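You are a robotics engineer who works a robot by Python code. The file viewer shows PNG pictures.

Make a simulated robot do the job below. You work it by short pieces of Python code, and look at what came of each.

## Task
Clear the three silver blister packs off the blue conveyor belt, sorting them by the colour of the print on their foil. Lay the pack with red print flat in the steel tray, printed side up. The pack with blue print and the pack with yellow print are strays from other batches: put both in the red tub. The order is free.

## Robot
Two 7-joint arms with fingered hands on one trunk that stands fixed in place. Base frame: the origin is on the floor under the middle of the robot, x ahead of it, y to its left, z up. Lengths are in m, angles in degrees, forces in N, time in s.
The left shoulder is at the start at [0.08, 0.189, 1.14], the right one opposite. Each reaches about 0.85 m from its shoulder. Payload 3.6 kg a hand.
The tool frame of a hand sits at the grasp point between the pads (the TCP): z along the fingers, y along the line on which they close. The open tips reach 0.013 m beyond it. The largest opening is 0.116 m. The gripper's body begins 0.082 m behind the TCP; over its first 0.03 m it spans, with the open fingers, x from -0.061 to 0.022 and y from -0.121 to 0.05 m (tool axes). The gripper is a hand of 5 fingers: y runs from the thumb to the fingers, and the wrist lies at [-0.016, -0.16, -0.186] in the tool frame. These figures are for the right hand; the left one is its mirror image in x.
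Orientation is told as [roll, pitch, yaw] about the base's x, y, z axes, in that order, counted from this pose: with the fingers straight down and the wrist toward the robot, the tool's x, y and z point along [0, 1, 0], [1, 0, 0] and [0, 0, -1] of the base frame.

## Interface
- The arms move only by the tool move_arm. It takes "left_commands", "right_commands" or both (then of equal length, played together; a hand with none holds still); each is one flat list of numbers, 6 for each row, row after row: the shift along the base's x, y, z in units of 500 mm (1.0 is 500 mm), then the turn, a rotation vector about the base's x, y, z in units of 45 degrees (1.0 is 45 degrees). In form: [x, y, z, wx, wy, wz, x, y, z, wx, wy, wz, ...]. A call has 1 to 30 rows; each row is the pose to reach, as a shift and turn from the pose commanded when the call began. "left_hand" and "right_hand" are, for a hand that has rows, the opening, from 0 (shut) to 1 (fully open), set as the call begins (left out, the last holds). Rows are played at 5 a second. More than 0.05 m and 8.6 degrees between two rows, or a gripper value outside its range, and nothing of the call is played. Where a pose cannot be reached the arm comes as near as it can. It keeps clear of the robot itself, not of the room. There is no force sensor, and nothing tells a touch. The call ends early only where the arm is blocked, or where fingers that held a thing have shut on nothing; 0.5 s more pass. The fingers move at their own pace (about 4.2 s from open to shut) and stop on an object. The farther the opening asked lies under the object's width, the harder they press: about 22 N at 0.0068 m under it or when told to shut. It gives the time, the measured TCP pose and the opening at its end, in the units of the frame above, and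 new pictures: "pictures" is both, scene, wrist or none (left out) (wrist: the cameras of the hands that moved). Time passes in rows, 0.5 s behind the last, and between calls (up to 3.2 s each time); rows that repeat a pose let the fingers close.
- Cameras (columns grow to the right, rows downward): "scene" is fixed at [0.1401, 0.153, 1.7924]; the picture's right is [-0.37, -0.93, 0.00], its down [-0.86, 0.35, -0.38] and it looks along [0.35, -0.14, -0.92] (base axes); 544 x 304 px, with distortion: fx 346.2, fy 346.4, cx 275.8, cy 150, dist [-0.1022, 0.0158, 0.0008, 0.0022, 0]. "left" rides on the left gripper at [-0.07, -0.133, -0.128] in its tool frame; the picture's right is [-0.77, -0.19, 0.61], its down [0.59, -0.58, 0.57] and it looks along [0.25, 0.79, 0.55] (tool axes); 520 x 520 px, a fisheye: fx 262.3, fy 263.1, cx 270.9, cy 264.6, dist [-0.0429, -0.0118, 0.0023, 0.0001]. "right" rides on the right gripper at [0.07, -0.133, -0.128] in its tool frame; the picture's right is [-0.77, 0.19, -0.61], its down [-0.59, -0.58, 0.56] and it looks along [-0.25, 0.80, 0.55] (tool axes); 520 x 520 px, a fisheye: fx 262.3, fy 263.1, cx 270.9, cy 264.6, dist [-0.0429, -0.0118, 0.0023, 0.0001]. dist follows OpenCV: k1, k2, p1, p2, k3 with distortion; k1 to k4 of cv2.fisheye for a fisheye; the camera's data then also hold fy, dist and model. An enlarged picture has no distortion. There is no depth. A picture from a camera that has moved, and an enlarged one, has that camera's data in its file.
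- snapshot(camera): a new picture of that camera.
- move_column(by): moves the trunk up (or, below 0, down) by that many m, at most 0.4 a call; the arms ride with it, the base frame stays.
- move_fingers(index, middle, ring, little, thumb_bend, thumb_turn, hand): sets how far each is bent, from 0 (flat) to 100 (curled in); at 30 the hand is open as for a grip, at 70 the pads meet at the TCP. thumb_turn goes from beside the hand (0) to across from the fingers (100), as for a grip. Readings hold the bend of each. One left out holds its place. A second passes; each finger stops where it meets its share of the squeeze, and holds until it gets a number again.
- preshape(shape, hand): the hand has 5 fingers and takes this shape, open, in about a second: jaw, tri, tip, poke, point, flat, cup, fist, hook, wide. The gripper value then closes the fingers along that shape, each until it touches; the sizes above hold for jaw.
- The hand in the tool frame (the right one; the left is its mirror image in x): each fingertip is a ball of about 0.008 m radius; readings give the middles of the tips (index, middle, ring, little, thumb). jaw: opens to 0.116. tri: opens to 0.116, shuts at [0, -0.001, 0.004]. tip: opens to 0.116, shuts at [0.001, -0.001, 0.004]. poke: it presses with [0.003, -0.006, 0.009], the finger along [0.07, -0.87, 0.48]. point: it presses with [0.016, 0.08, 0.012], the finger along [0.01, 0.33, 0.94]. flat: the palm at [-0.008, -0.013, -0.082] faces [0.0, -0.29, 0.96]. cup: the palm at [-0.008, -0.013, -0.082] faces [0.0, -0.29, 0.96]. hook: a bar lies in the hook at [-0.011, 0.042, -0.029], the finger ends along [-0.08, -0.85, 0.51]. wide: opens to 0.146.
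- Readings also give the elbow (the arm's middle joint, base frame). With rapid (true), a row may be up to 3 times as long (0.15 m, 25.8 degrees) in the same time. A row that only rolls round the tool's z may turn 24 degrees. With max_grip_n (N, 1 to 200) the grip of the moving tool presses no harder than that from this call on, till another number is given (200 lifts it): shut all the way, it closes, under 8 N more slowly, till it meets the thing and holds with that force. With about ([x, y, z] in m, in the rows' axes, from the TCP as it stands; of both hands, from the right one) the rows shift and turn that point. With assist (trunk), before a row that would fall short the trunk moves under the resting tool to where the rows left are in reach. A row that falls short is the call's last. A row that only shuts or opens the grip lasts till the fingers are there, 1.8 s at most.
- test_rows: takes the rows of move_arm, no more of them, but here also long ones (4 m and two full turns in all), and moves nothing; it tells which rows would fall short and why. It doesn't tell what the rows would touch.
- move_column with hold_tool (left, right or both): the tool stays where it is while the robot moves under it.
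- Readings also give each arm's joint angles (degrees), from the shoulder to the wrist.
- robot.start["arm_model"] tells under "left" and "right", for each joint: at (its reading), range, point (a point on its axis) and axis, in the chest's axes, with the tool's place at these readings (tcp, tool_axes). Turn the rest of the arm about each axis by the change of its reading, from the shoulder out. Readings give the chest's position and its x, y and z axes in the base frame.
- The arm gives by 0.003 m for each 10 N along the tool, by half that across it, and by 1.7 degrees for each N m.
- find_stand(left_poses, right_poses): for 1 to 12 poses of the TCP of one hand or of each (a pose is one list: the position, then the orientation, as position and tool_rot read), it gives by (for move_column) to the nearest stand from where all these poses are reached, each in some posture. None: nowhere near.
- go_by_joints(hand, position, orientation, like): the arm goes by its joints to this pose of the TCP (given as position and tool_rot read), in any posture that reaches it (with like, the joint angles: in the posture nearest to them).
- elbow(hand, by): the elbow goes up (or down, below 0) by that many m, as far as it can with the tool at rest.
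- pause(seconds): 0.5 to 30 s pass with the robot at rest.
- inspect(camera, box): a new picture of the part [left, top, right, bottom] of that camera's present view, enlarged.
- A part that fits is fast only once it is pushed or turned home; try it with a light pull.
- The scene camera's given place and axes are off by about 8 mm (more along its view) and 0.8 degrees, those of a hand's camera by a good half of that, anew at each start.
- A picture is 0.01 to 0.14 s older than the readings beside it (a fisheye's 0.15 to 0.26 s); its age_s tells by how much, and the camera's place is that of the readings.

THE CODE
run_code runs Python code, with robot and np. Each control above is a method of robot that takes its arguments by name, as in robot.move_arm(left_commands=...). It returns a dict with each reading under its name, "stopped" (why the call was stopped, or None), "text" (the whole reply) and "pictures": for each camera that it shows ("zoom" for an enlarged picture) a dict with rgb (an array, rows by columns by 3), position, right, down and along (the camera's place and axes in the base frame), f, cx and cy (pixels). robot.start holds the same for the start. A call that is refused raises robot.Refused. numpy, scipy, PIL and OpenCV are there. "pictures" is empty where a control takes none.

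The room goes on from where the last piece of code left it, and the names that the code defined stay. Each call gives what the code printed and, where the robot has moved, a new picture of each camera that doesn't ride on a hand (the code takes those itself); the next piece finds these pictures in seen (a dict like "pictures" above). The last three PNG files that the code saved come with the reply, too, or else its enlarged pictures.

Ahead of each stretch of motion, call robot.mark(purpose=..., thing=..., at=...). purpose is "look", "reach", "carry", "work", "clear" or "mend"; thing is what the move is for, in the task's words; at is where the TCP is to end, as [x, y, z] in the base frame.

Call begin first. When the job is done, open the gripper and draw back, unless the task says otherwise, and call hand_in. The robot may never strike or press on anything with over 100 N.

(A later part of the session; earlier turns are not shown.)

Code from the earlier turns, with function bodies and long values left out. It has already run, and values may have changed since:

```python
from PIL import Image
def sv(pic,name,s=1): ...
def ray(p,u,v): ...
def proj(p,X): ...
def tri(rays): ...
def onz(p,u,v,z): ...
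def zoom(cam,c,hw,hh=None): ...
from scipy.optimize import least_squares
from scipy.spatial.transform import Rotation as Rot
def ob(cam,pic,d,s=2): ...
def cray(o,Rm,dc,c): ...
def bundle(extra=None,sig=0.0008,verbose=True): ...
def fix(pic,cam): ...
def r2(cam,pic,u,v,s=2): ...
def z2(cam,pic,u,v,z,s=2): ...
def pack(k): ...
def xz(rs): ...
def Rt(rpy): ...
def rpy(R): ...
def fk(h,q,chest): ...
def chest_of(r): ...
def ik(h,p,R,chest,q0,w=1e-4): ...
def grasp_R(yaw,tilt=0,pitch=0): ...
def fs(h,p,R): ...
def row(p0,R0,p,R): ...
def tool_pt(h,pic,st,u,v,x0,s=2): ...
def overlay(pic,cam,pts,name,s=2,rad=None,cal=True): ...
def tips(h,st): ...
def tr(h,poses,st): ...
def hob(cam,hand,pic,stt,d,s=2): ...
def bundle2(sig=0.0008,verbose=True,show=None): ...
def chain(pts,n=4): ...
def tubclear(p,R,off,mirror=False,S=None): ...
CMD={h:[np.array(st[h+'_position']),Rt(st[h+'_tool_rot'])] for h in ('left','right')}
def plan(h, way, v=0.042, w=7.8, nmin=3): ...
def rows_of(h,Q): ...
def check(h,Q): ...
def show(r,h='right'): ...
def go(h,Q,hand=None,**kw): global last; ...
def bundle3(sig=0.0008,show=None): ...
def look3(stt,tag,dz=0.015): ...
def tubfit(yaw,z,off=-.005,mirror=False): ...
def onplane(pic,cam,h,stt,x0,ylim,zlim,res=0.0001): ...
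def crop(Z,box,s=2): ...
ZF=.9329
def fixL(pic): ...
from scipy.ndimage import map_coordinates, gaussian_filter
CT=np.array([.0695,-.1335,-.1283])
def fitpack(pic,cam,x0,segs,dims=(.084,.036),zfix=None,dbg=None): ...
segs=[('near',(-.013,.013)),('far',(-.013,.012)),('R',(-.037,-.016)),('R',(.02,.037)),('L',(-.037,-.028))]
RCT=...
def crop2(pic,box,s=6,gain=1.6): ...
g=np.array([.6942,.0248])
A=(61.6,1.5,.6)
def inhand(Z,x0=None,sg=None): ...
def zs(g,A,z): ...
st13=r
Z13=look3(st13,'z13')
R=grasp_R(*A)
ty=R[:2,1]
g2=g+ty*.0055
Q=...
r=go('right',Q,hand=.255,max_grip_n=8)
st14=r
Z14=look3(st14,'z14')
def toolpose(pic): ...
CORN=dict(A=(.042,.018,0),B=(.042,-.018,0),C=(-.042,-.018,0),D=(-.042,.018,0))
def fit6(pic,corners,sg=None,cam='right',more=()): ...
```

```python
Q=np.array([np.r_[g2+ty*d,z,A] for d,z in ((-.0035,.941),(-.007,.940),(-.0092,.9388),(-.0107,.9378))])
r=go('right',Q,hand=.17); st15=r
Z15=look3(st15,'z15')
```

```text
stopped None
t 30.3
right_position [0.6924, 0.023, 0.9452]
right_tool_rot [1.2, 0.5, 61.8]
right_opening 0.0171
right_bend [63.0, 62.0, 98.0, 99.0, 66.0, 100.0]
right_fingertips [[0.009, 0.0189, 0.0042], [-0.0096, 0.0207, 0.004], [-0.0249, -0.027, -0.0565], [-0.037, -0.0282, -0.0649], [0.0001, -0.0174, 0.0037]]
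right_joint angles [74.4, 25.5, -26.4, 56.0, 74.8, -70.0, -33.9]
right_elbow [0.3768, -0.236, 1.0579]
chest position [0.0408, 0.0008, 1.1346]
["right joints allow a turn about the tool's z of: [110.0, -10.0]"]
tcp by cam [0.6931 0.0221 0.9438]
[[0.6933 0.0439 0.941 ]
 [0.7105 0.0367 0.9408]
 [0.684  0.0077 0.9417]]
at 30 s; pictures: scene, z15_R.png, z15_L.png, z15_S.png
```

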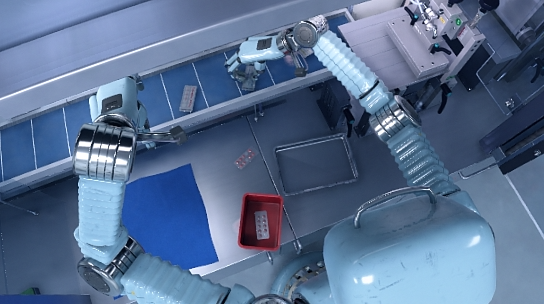

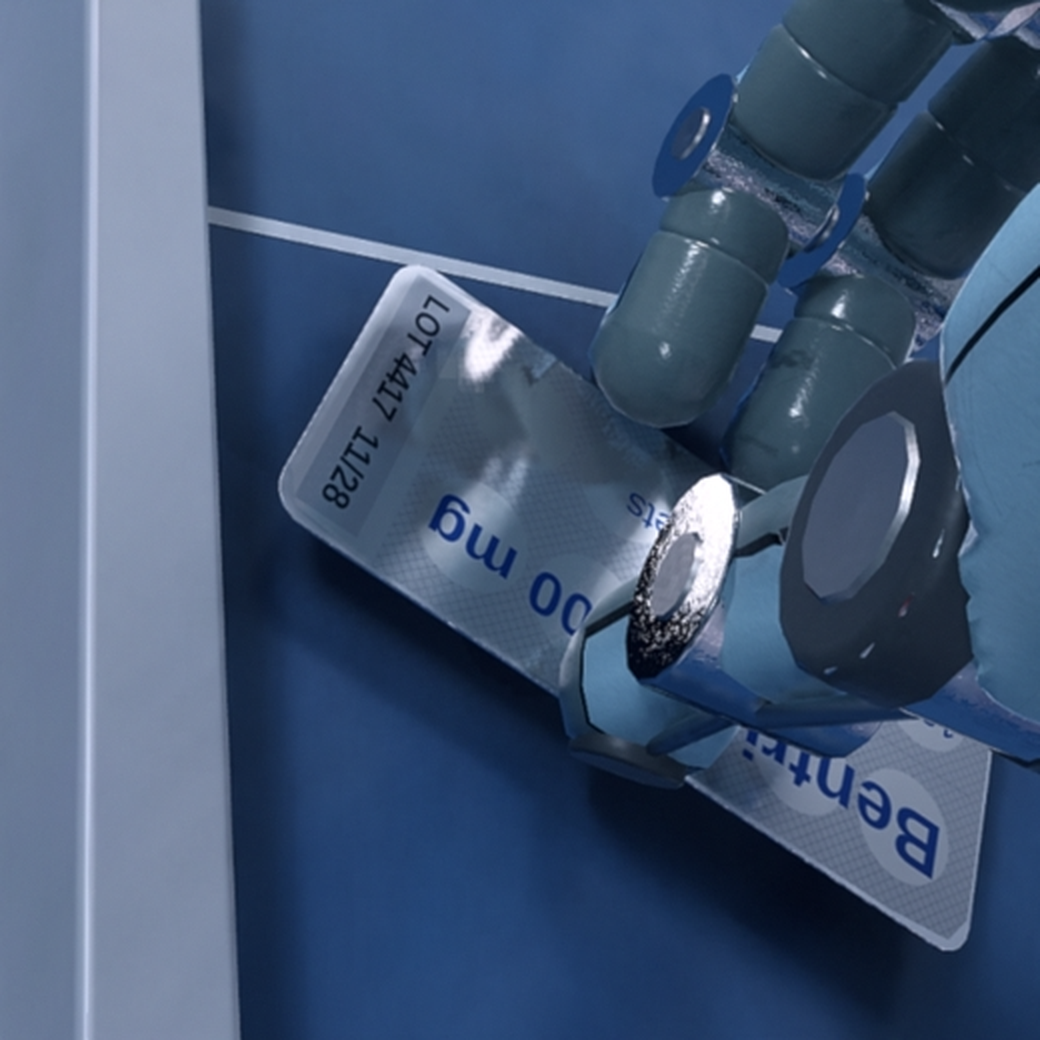

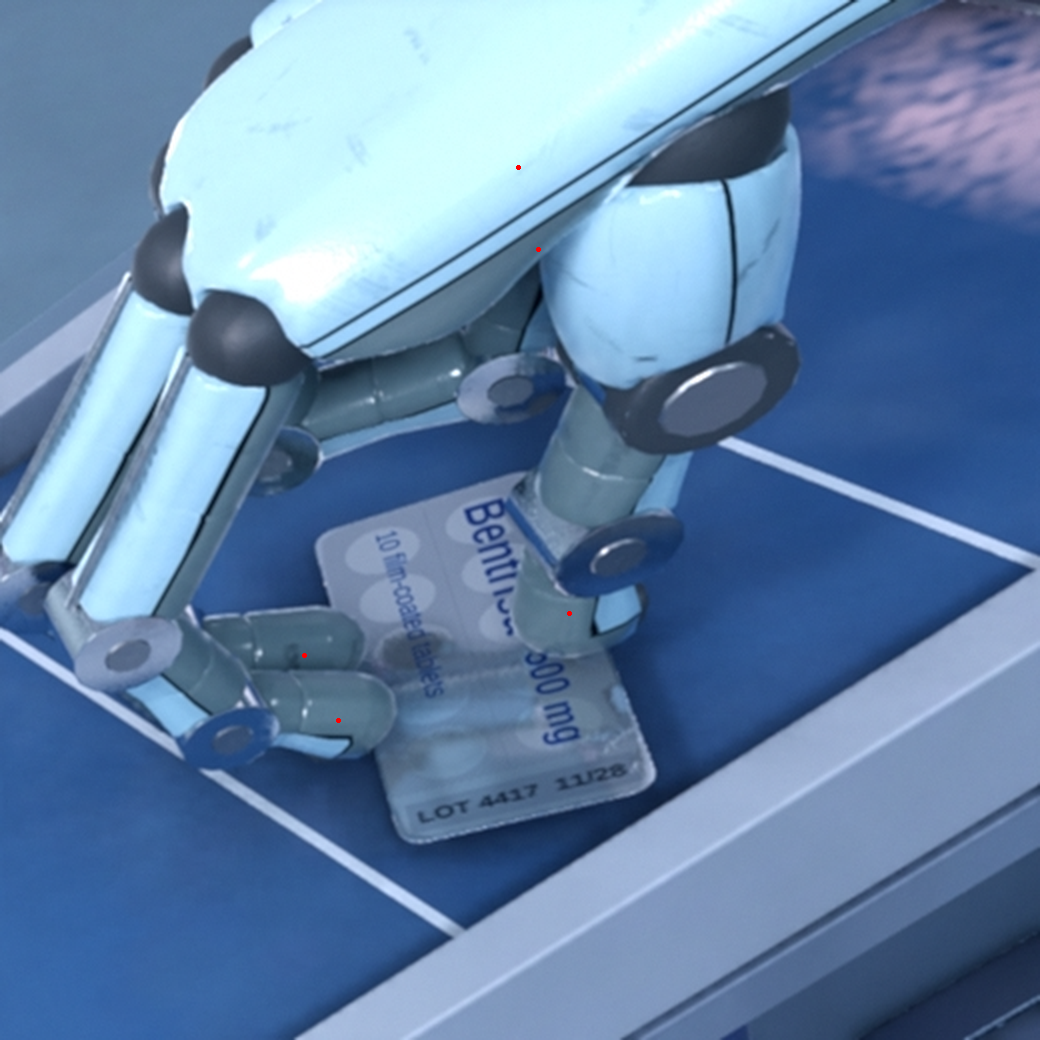

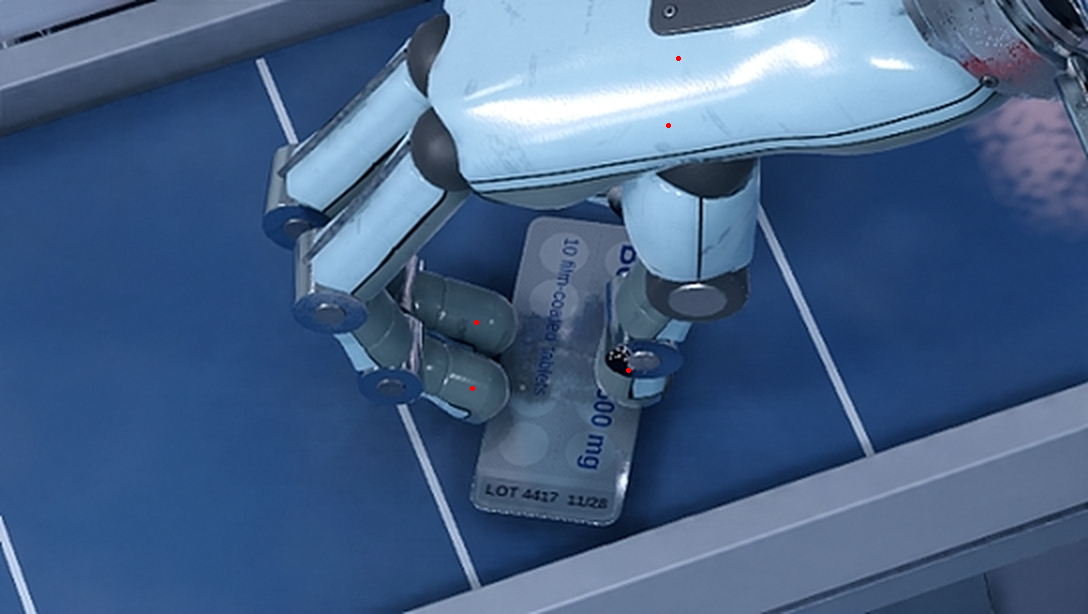

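```python
c,M=fit6(Z15['R'],dict(D=(411,254),C=(270,500),B=(962,962)),sg=segs)
cS=[z2('scene',Z15['S'],u,v,ZF) for u,v in ((468,511),(617,529),(527,214))]; print((cS[1]+cS[2])/2)
cp=(c[:2]+((cS[1]+cS[2])/2)[:2])/2
tx=grasp_R(*A)[:2,0]
OFF2=np.array([.0007,.0007])
g3=cp+tx*.003+ty*(-.018-.0042+.0262)-OFF2; print(g3,CMD['right'][0])
p0=CMD['right'][0][:2]
robot.mark(purpose='mend',thing='blister pack with blue print',at=[float(g3[0]),float(g3[1]),.94])
Q=np.array([np.r_[p0+(g3-p0)*f,z,A] for f,z in ((0,.9455),(.6,.947),(1,.9455),(1,.9435),(1,.9415),(1,.9398),(1,.9382))])
r=go('right',Q,hand=.315); st16=r
Z16=look3(st16,'z16')
```

```text
centre [0.6945 0.0182 0.9324] yaw,pitch,roll [-29.8   0.    0.3] err 0.021231899400838555 tcp [0.6932 0.0222 0.9439]
   centre z 0.9324 tool mm [-3.3 -2.9 11.5]
   near_edge z 0.9323 tool mm [ -2.8 -20.8  11.7]
   far_edge z 0.9325 tool mm [-3.8 15.1 11.2]
   LOTend z 0.9325 tool mm [38.7 -1.7 12.3]
   farend z 0.9324 tool mm [-45.3  -4.   10.6]
[0.6952 0.0189 0.9329]
[0.6934 0.0228] [0.6917 0.0202 0.9378]
stopped None
t 32.1
right_position [0.6954, 0.0241, 0.9404]
right_tool_rot [1.4, 0.8, 61.8]
right_opening 0.0361
right_bend [58.0, 58.0, 95.0, 96.0, 58.0, 100.0]
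right_fingertips [[0.0088, 0.0262, 0.0041], [-0.0104, 0.0259, 0.0047], [-0.026, -0.0267, -0.0511], [-0.0366, -0.0298, -0.0601], [-0.0009, -0.0276, 0.004]]
right_joint angles [74.9, 25.7, -28.4, 54.9, 76.3, -68.8, -34.2]
right_elbow [0.3772, -0.235, 1.0559]
chest position [0.0413, 0.0012, 1.1339]
["right joints allow a turn about the tool's z of: [110.0, -10.0]"]
tcp by cam [0.6938 0.0234 0.9399]
[[ 0.6999  0.0513  0.9362]
 [ 0.7167  0.042   0.9351]
 [ 0.683  -0.0007  0.9368]]
at 32 s; pictures: scene, z16_R.png, z16_L.png, z16_S.png
```

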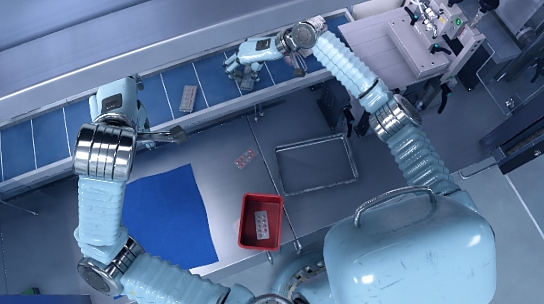

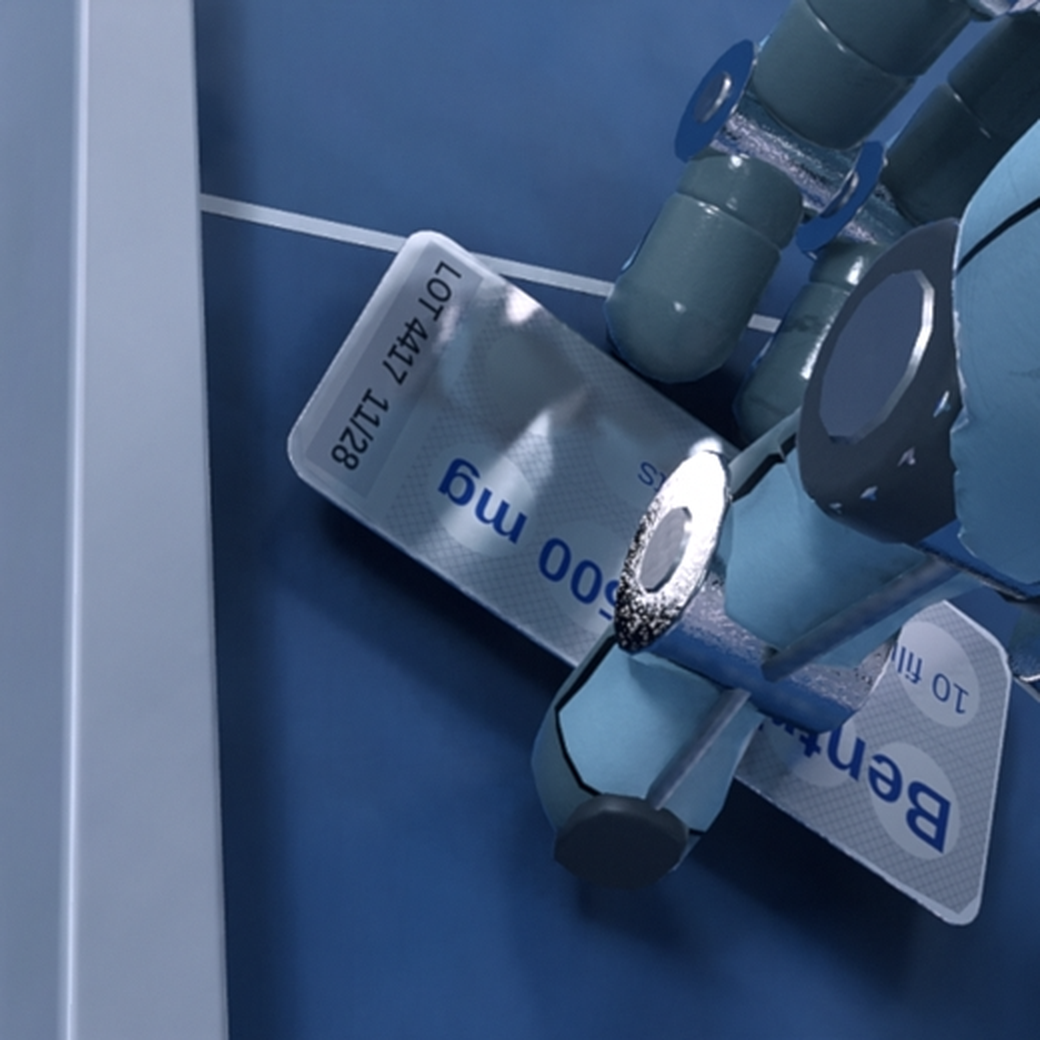

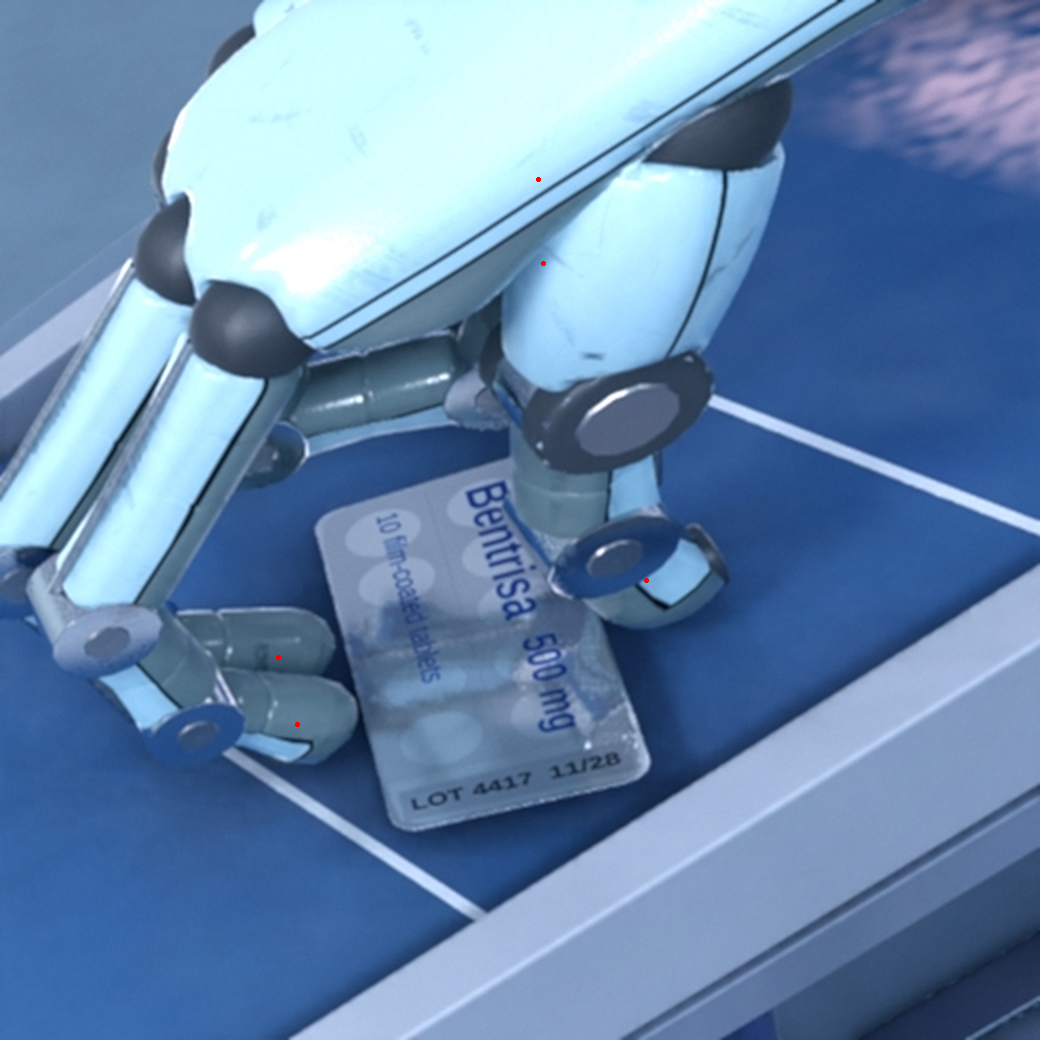

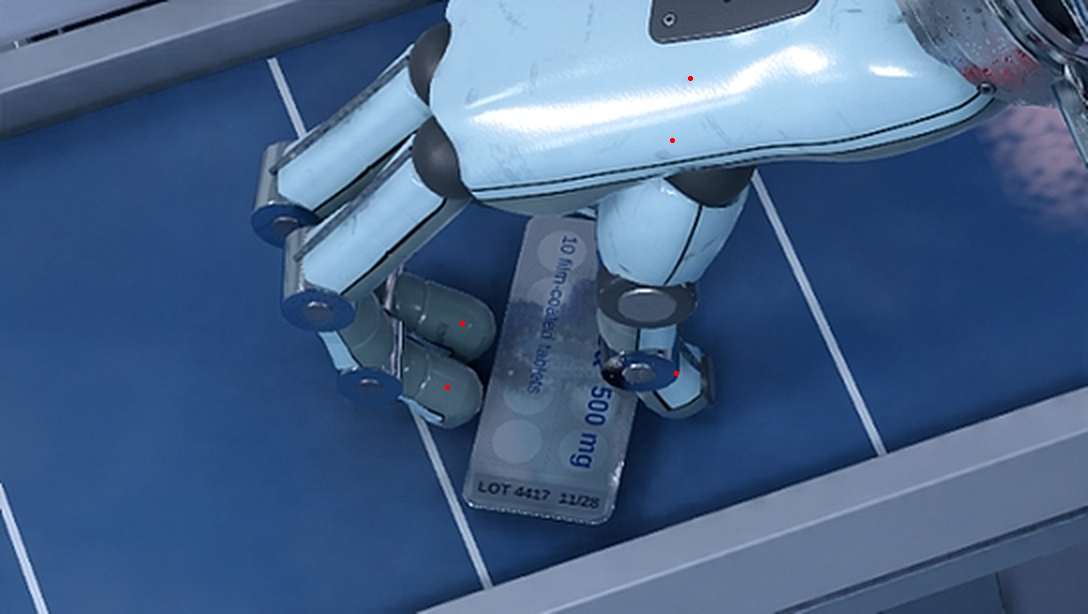

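```python
c,M=fit6(Z16['R'],dict(D=(421,220),C=(279,456),B=(974,936),A=(1014,646)))
Image.fromarray(np.vstack([onplane(Z['L'],'left','right',s_,0.0,(-.05,.06),(-.03,.022)) for Z,s_ in ((Z14,st14),(Z15,st15))])).save('pl2.png')
for n,o in dict(tIP=[('right','R',675,575),('left','L',620,555),('scene','S',643,360)],tMCP=[('right','R',860,507),('left','L',714,397),('scene','S',697,298)]).items():
    X,e=tri([r2(c_,Z15[k],u,v) for c_,k,u,v in o]); tcp,R=toolpose(Z15['R']); print(n,np.round(e,4),R.T@(X-tcp))
```

```text
centre [0.6948 0.021  0.9321] yaw,pitch,roll [-30.7   0.    0.2] err 0.028810303387596936 tcp [0.6942 0.0233 0.9402]
   centre z 0.9321 tool mm [-1.8 -1.6  8.1]
   near_edge z 0.932 tool mm [ -1.1 -19.6   8.5]
   far_edge z 0.9321 tool mm [-2.6 16.3  7.8]
   LOTend z 0.9321 tool mm [40.1  0.1  9. ]
   farend z 0.932 tool mm [-43.8  -3.4   7.2]
tIP [0.0012 0.0011 0.0009] [ 0.0107 -0.0239 -0.0159]
tMCP [0.001  0.0009 0.0005] [ 0.0146 -0.0383 -0.0472]
at 32 s; pictures: pl2.png
```

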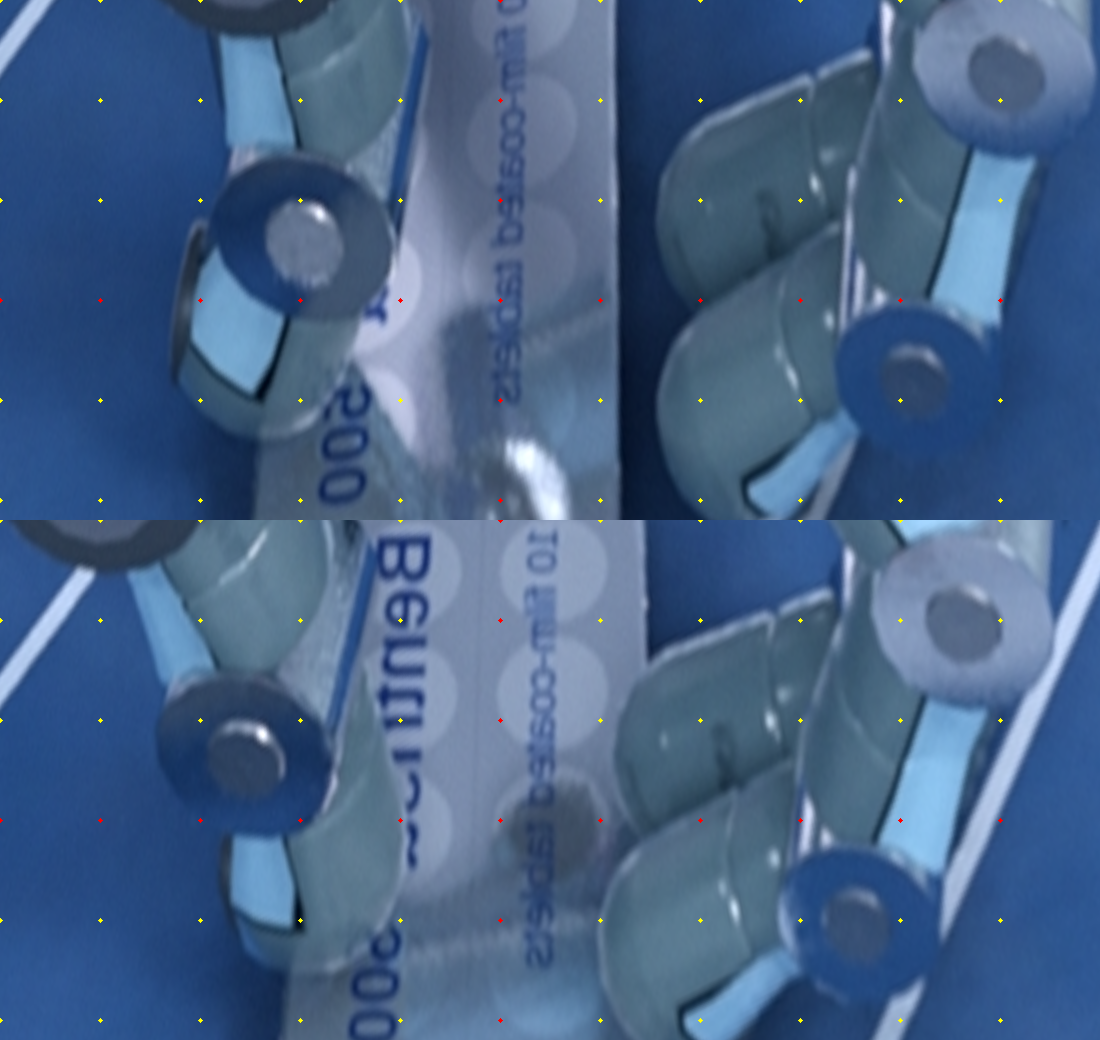

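```python
A=(59.4,2,-2.4); ty=grasp_R(*A)[:2,1]; tx=grasp_R(*A)[:2,0]
g4=g3-ty*.0008
r=go('right',zs(g4,A,(.937,.9355))); st17=r
Z17=look3(st17,'z17'); c,M=fit6(Z17['R'],dict(D=(428,222),C=(295,455),B=(1005,905),A=(1025,625)))
```

```text
stopped None
t 33.1
right_position [0.6936, 0.025, 0.9392]
right_tool_rot [1.9, -2.2, 59.3]
right_opening 0.0358
right_bend [57.0, 58.0, 95.0, 96.0, 58.0, 100.0]
right_fingertips [[0.0088, 0.0262, 0.0041], [-0.0104, 0.0259, 0.0047], [-0.026, -0.0267, -0.0511], [-0.0366, -0.0298, -0.0601], [-0.0009, -0.0276, 0.004]]
right_joint angles [71.6, 26.7, -27.4, 59.9, 75.3, -65.9, -30.7]
right_elbow [0.3729, -0.2468, 1.0424]
chest position [0.0413, 0.0012, 1.1339]
["right joints allow a turn about the tool's z of: [110.0, -10.0]"]
tcp by cam [0.6945 0.025  0.9393]
[[0.6994 0.0522 0.9364]
 [0.7157 0.0422 0.9352]
 [0.6803 0.001  0.9341]]
centre [0.6968 0.0234 0.9332] yaw,pitch,roll [-31.2  -0.2   0.1] err 0.031858512058103444 tcp [0.6946 0.0249 0.9392]
   centre z 0.9332 tool mm [-2.8 -0.3  5.9]
   near_edge z 0.9331 tool mm [ -2.6 -18.3   5.3]
   far_edge z 0.9332 tool mm [-3.  17.7  6.6]
   LOTend z 0.9331 tool mm [39.1  0.   7.4]
   farend z 0.9333 tool mm [-44.8  -0.7   4.4]
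at 33 s; pictures: scene, z17_R.png, z17_L.png, z17_S.png
```

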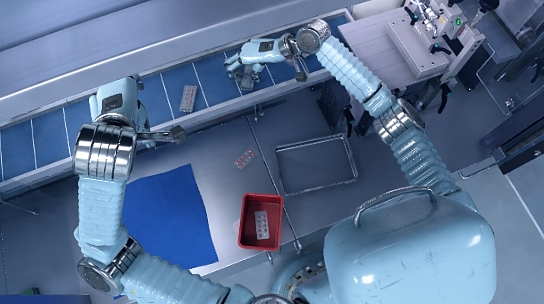

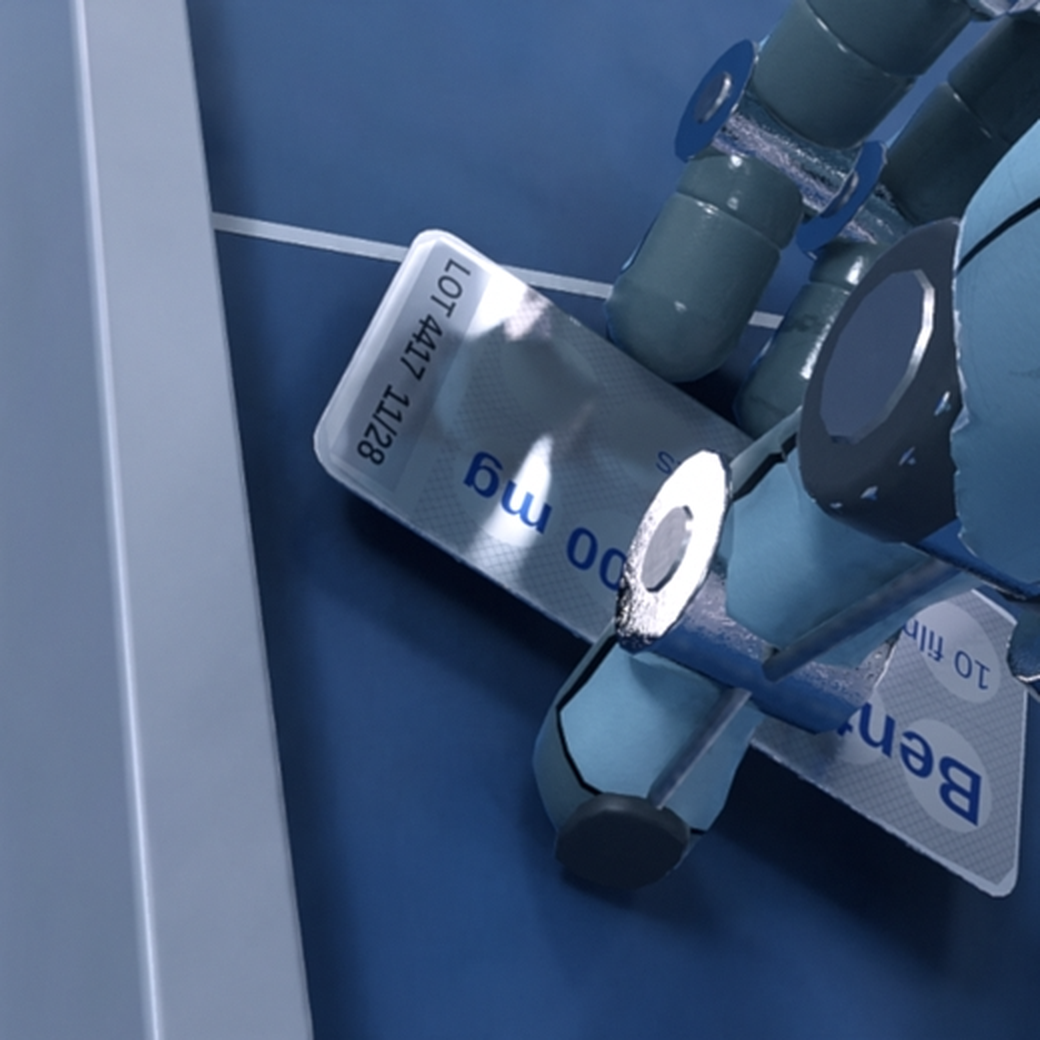

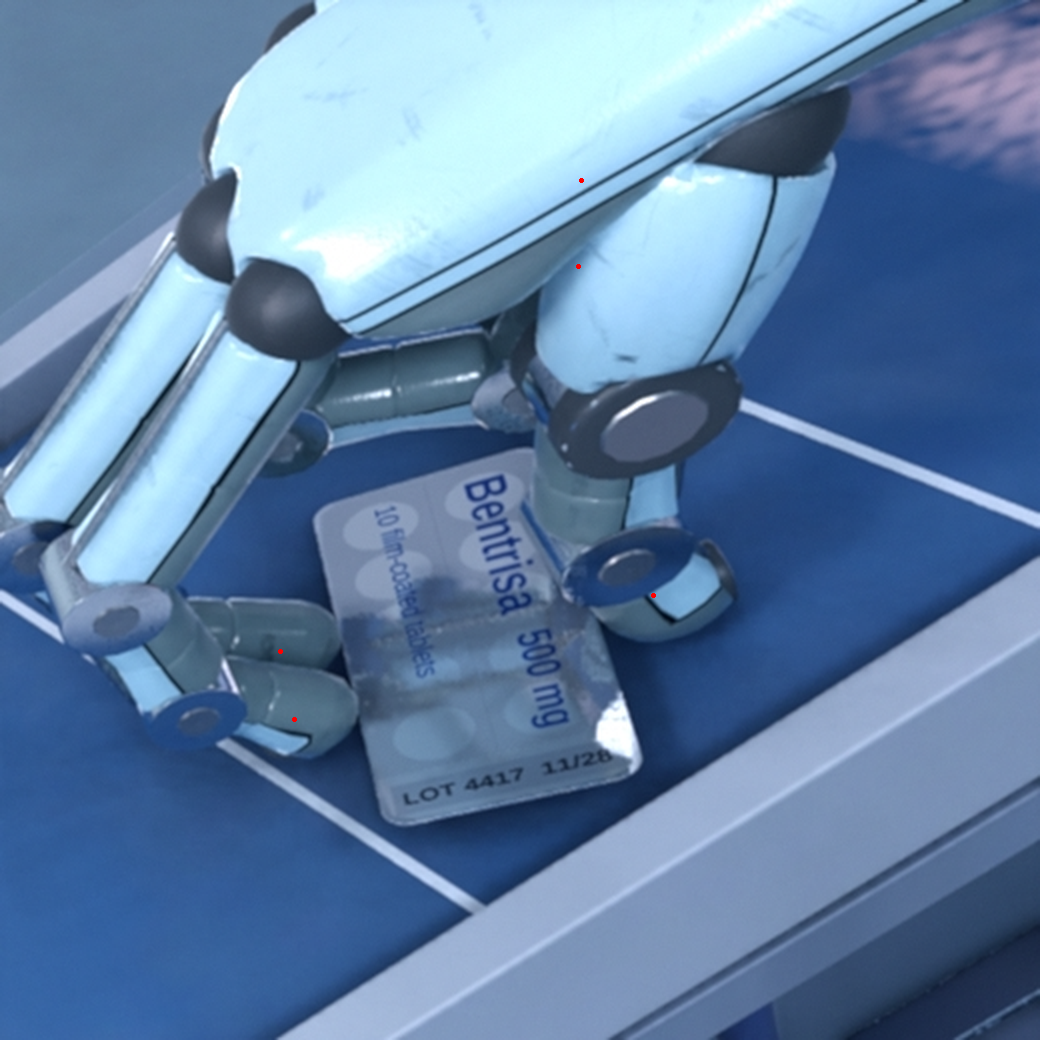

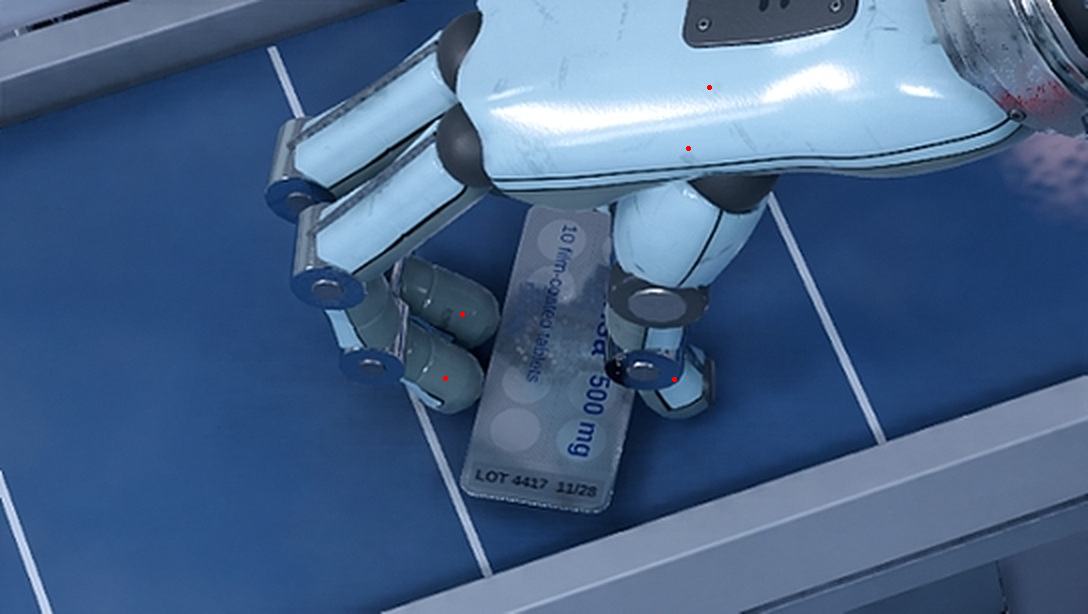

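```python
r=go('right',zs(g4,A,(.936,.936,.9355)),hand=.2,max_grip_n=3); st18=r
Z18={'R':zoom('right',(245,315),65)}; c,M=fit6(Z18['R'],dict(D=(428,220),C=(305,452),B=(1015,905),A=(1030,635)))
r=go('right',zs(g4,A,(.9415,))); st19=r
Z19=look3(st19,'z19')
```

```text
stopped None
t 34.1
right_position [0.6939, 0.0239, 0.9376]
right_tool_rot [1.9, -2.2, 59.3]
right_opening 0.0328
right_bend [59.0, 58.0, 97.0, 99.0, 59.0, 100.0]
right_fingertips [[0.01, 0.0238, 0.0047], [-0.0096, 0.0253, 0.0052], [-0.0249, -0.0272, -0.0554], [-0.0373, -0.0281, -0.0644], [0.0001, -0.0253, 0.0041]]
right_joint angles [71.5, 26.8, -27.3, 60.0, 75.4, -66.0, -30.8]
right_elbow [0.3739, -0.248, 1.0405]
chest position [0.0411, 0.0012, 1.1339]
["right joints allow a turn about the tool's z of: [110.0, -10.0]"]
centre [0.6957 0.0202 0.9324] yaw,pitch,roll [-31.4   0.1  -0.3] err 0.02877249192009823 tcp [0.6936 0.0223 0.9386]
   centre z 0.9324 tool mm [-3.1 -1.   6.1]
   near_edge z 0.9325 tool mm [ -2.8 -19.    5.3]
   far_edge z 0.9323 tool mm [-3.3 17.   6.9]
   LOTend z 0.9324 tool mm [38.9 -0.5  7.4]
   farend z 0.9323 tool mm [-45.   -1.5   4.8]
stopped None
t 34.8
right_position [0.6924, 0.0228, 0.9428]
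right_tool_rot [1.9, -2.2, 59.3]
right_opening 0.0308
right_bend [59.0, 59.0, 98.0, 100.0, 59.0, 100.0]
right_fingertips [[0.0101, 0.0233, 0.0049], [-0.0089, 0.0242, 0.0053], [-0.0259, -0.0267, -0.0575], [-0.0366, -0.0281, -0.0659], [0.0001, -0.0242, 0.0043]]
right_joint angles [71.7, 27.1, -27.2, 60.6, 75.4, -66.4, -30.2]
right_elbow [0.3737, -0.2495, 1.0436]
chest position [0.0412, 0.0012, 1.1339]
["right joints allow a turn about the tool's z of: [110.0, -10.0]"]
tcp by cam [0.6917 0.0233 0.944 ]
[[0.6956 0.0482 0.9391]
 [0.7124 0.0393 0.9381]
 [0.6799 0.0023 0.9376]]
at 35 s; pictures: scene, z19_R.png, z19_L.png, z19_S.png
```

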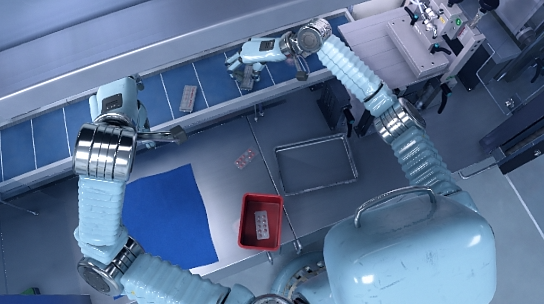

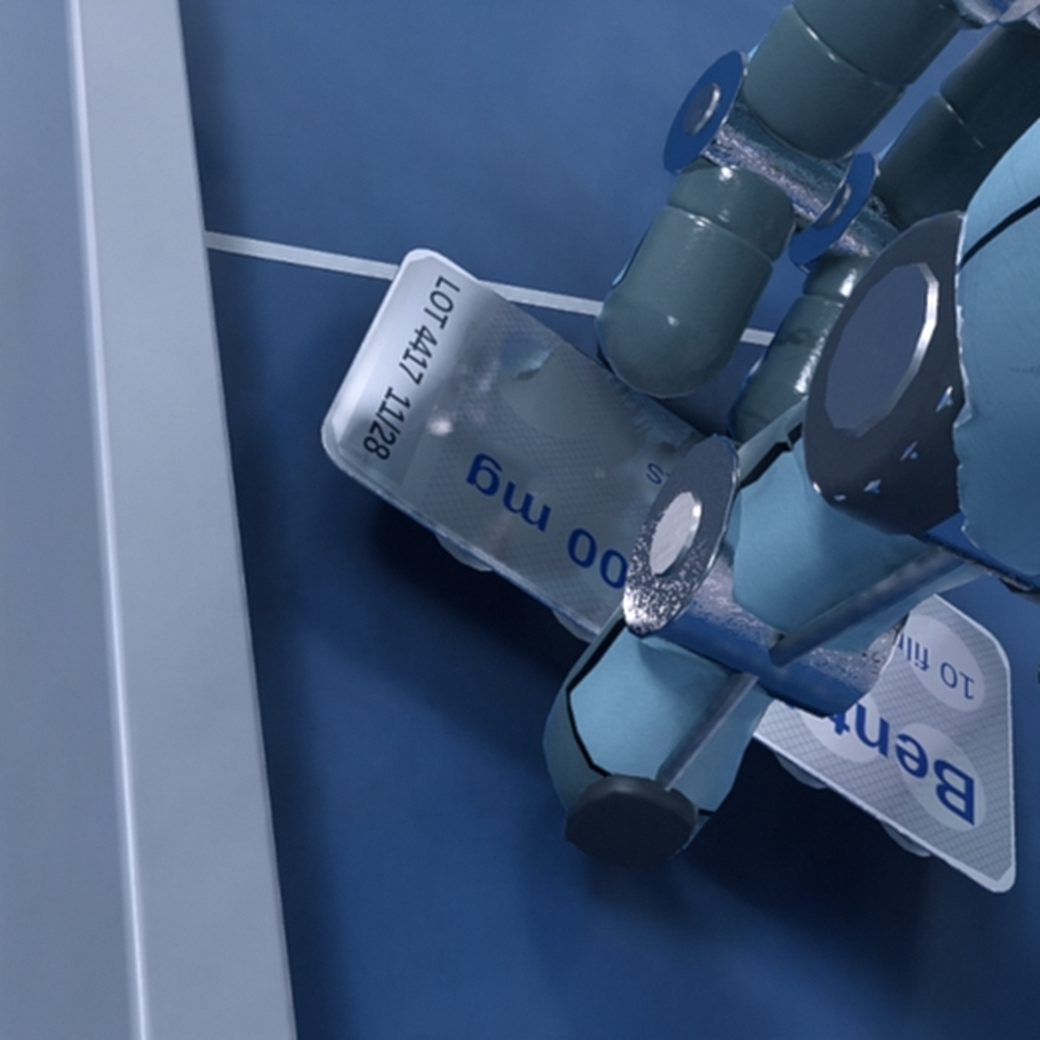

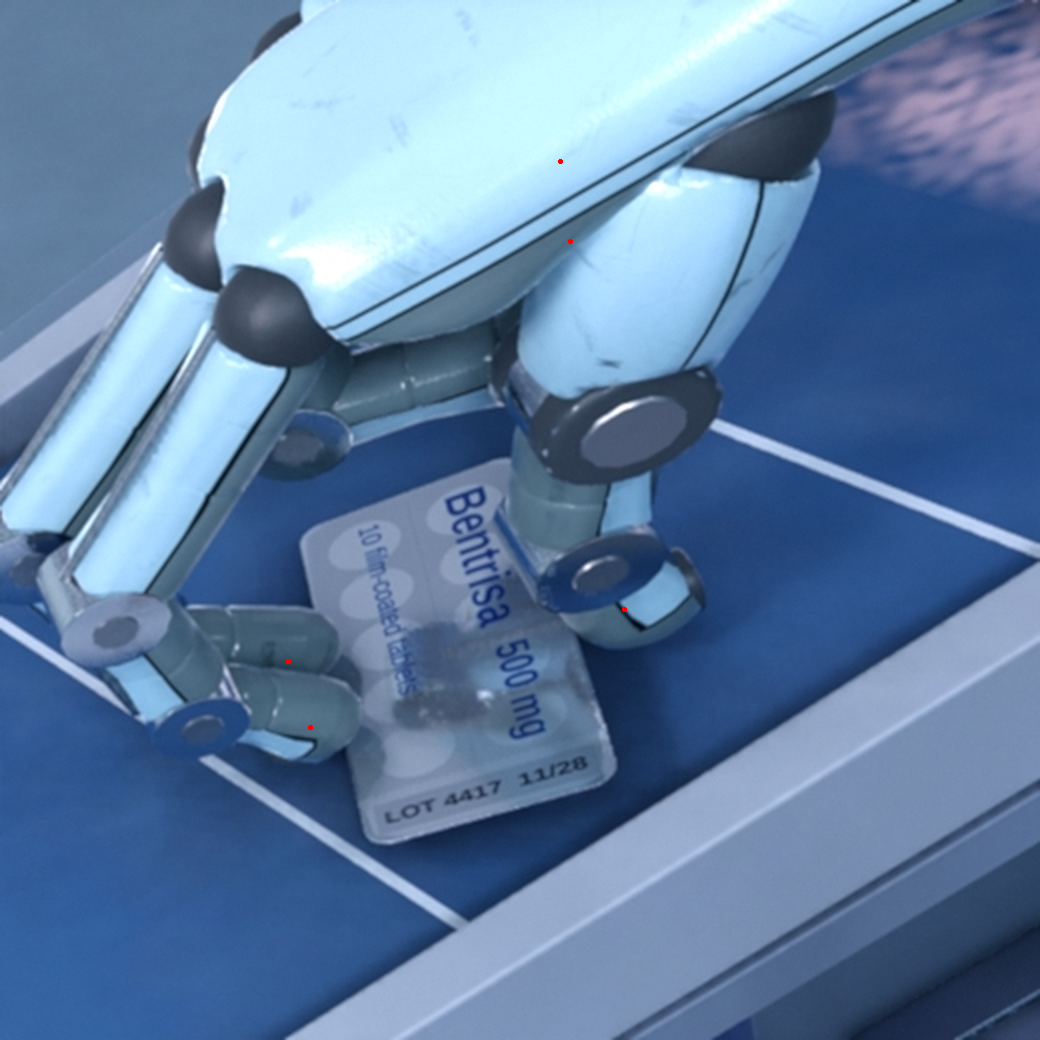

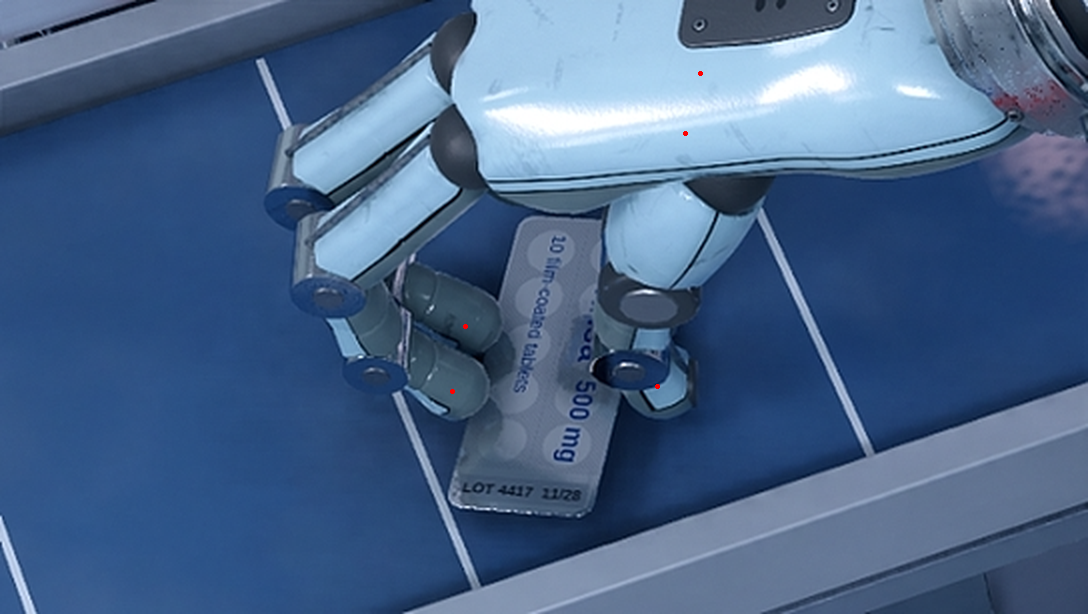

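```python
c,M=fit6(Z19['R'],dict(D=(414,238),C=(313,447),B=(1013,903),A=(1014,645)))
Image.fromarray(np.hstack([crop2(Z['R'],(265,125,385,230)) for Z in (Z17,Z18,Z19)])).save('c1.png')
```

```text
centre [0.6953 0.0223 0.9357] yaw,pitch,roll [-31.5  -0.1  -6.3] err 0.0387725725754795 tcp [0.692  0.0231 0.9441]
   centre z 0.9357 tool mm [-3.5  0.7  8.3]
   near_edge z 0.9377 tool mm [ -3.2 -17.1   5.7]
   far_edge z 0.9337 tool mm [-3.8 18.5 11. ]
   LOTend z 0.9356 tool mm [38.5  1.3  9.7]
   farend z 0.9358 tool mm [-45.5   0.1   7. ]
at 35 s; pictures: none, as the robot has not moved
```

```python
robot.mark(purpose='carry',thing='blister pack with blue print',at=[.32,.14,.755])
r=go('right',zs(g4,A,(.945,.950))); st20=r
Z20=look3(st20,'z20')
```

```text
stopped None
t 35.6
right_position [0.6919, 0.0218, 0.9509]
right_tool_rot [1.9, -2.2, 59.3]
right_opening 0.0281
right_bend [60.0, 60.0, 98.0, 100.0, 60.0, 100.0]
right_fingertips [[0.009, 0.0219, 0.0054], [-0.0093, 0.0234, 0.0046], [-0.0259, -0.0267, -0.0575], [-0.0366, -0.0281, -0.0659], [0.0004, -0.0218, 0.0031]]
right_joint angles [72.5, 27.3, -27.0, 60.5, 75.6, -67.1, -29.9]
right_elbow [0.3721, -0.2472, 1.0501]
chest position [0.0413, 0.0012, 1.1339]
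["right joints allow a turn about the tool's z of: [110.0, -10.0]"]
tcp by cam [0.6925 0.022  0.9526]
[[0.6953 0.0455 0.9466]
 [0.7118 0.0374 0.9469]
 [0.6804 0.0034 0.947 ]]
at 36 s; pictures: scene, z20_R.png, z20_L.png, z20_S.png
```

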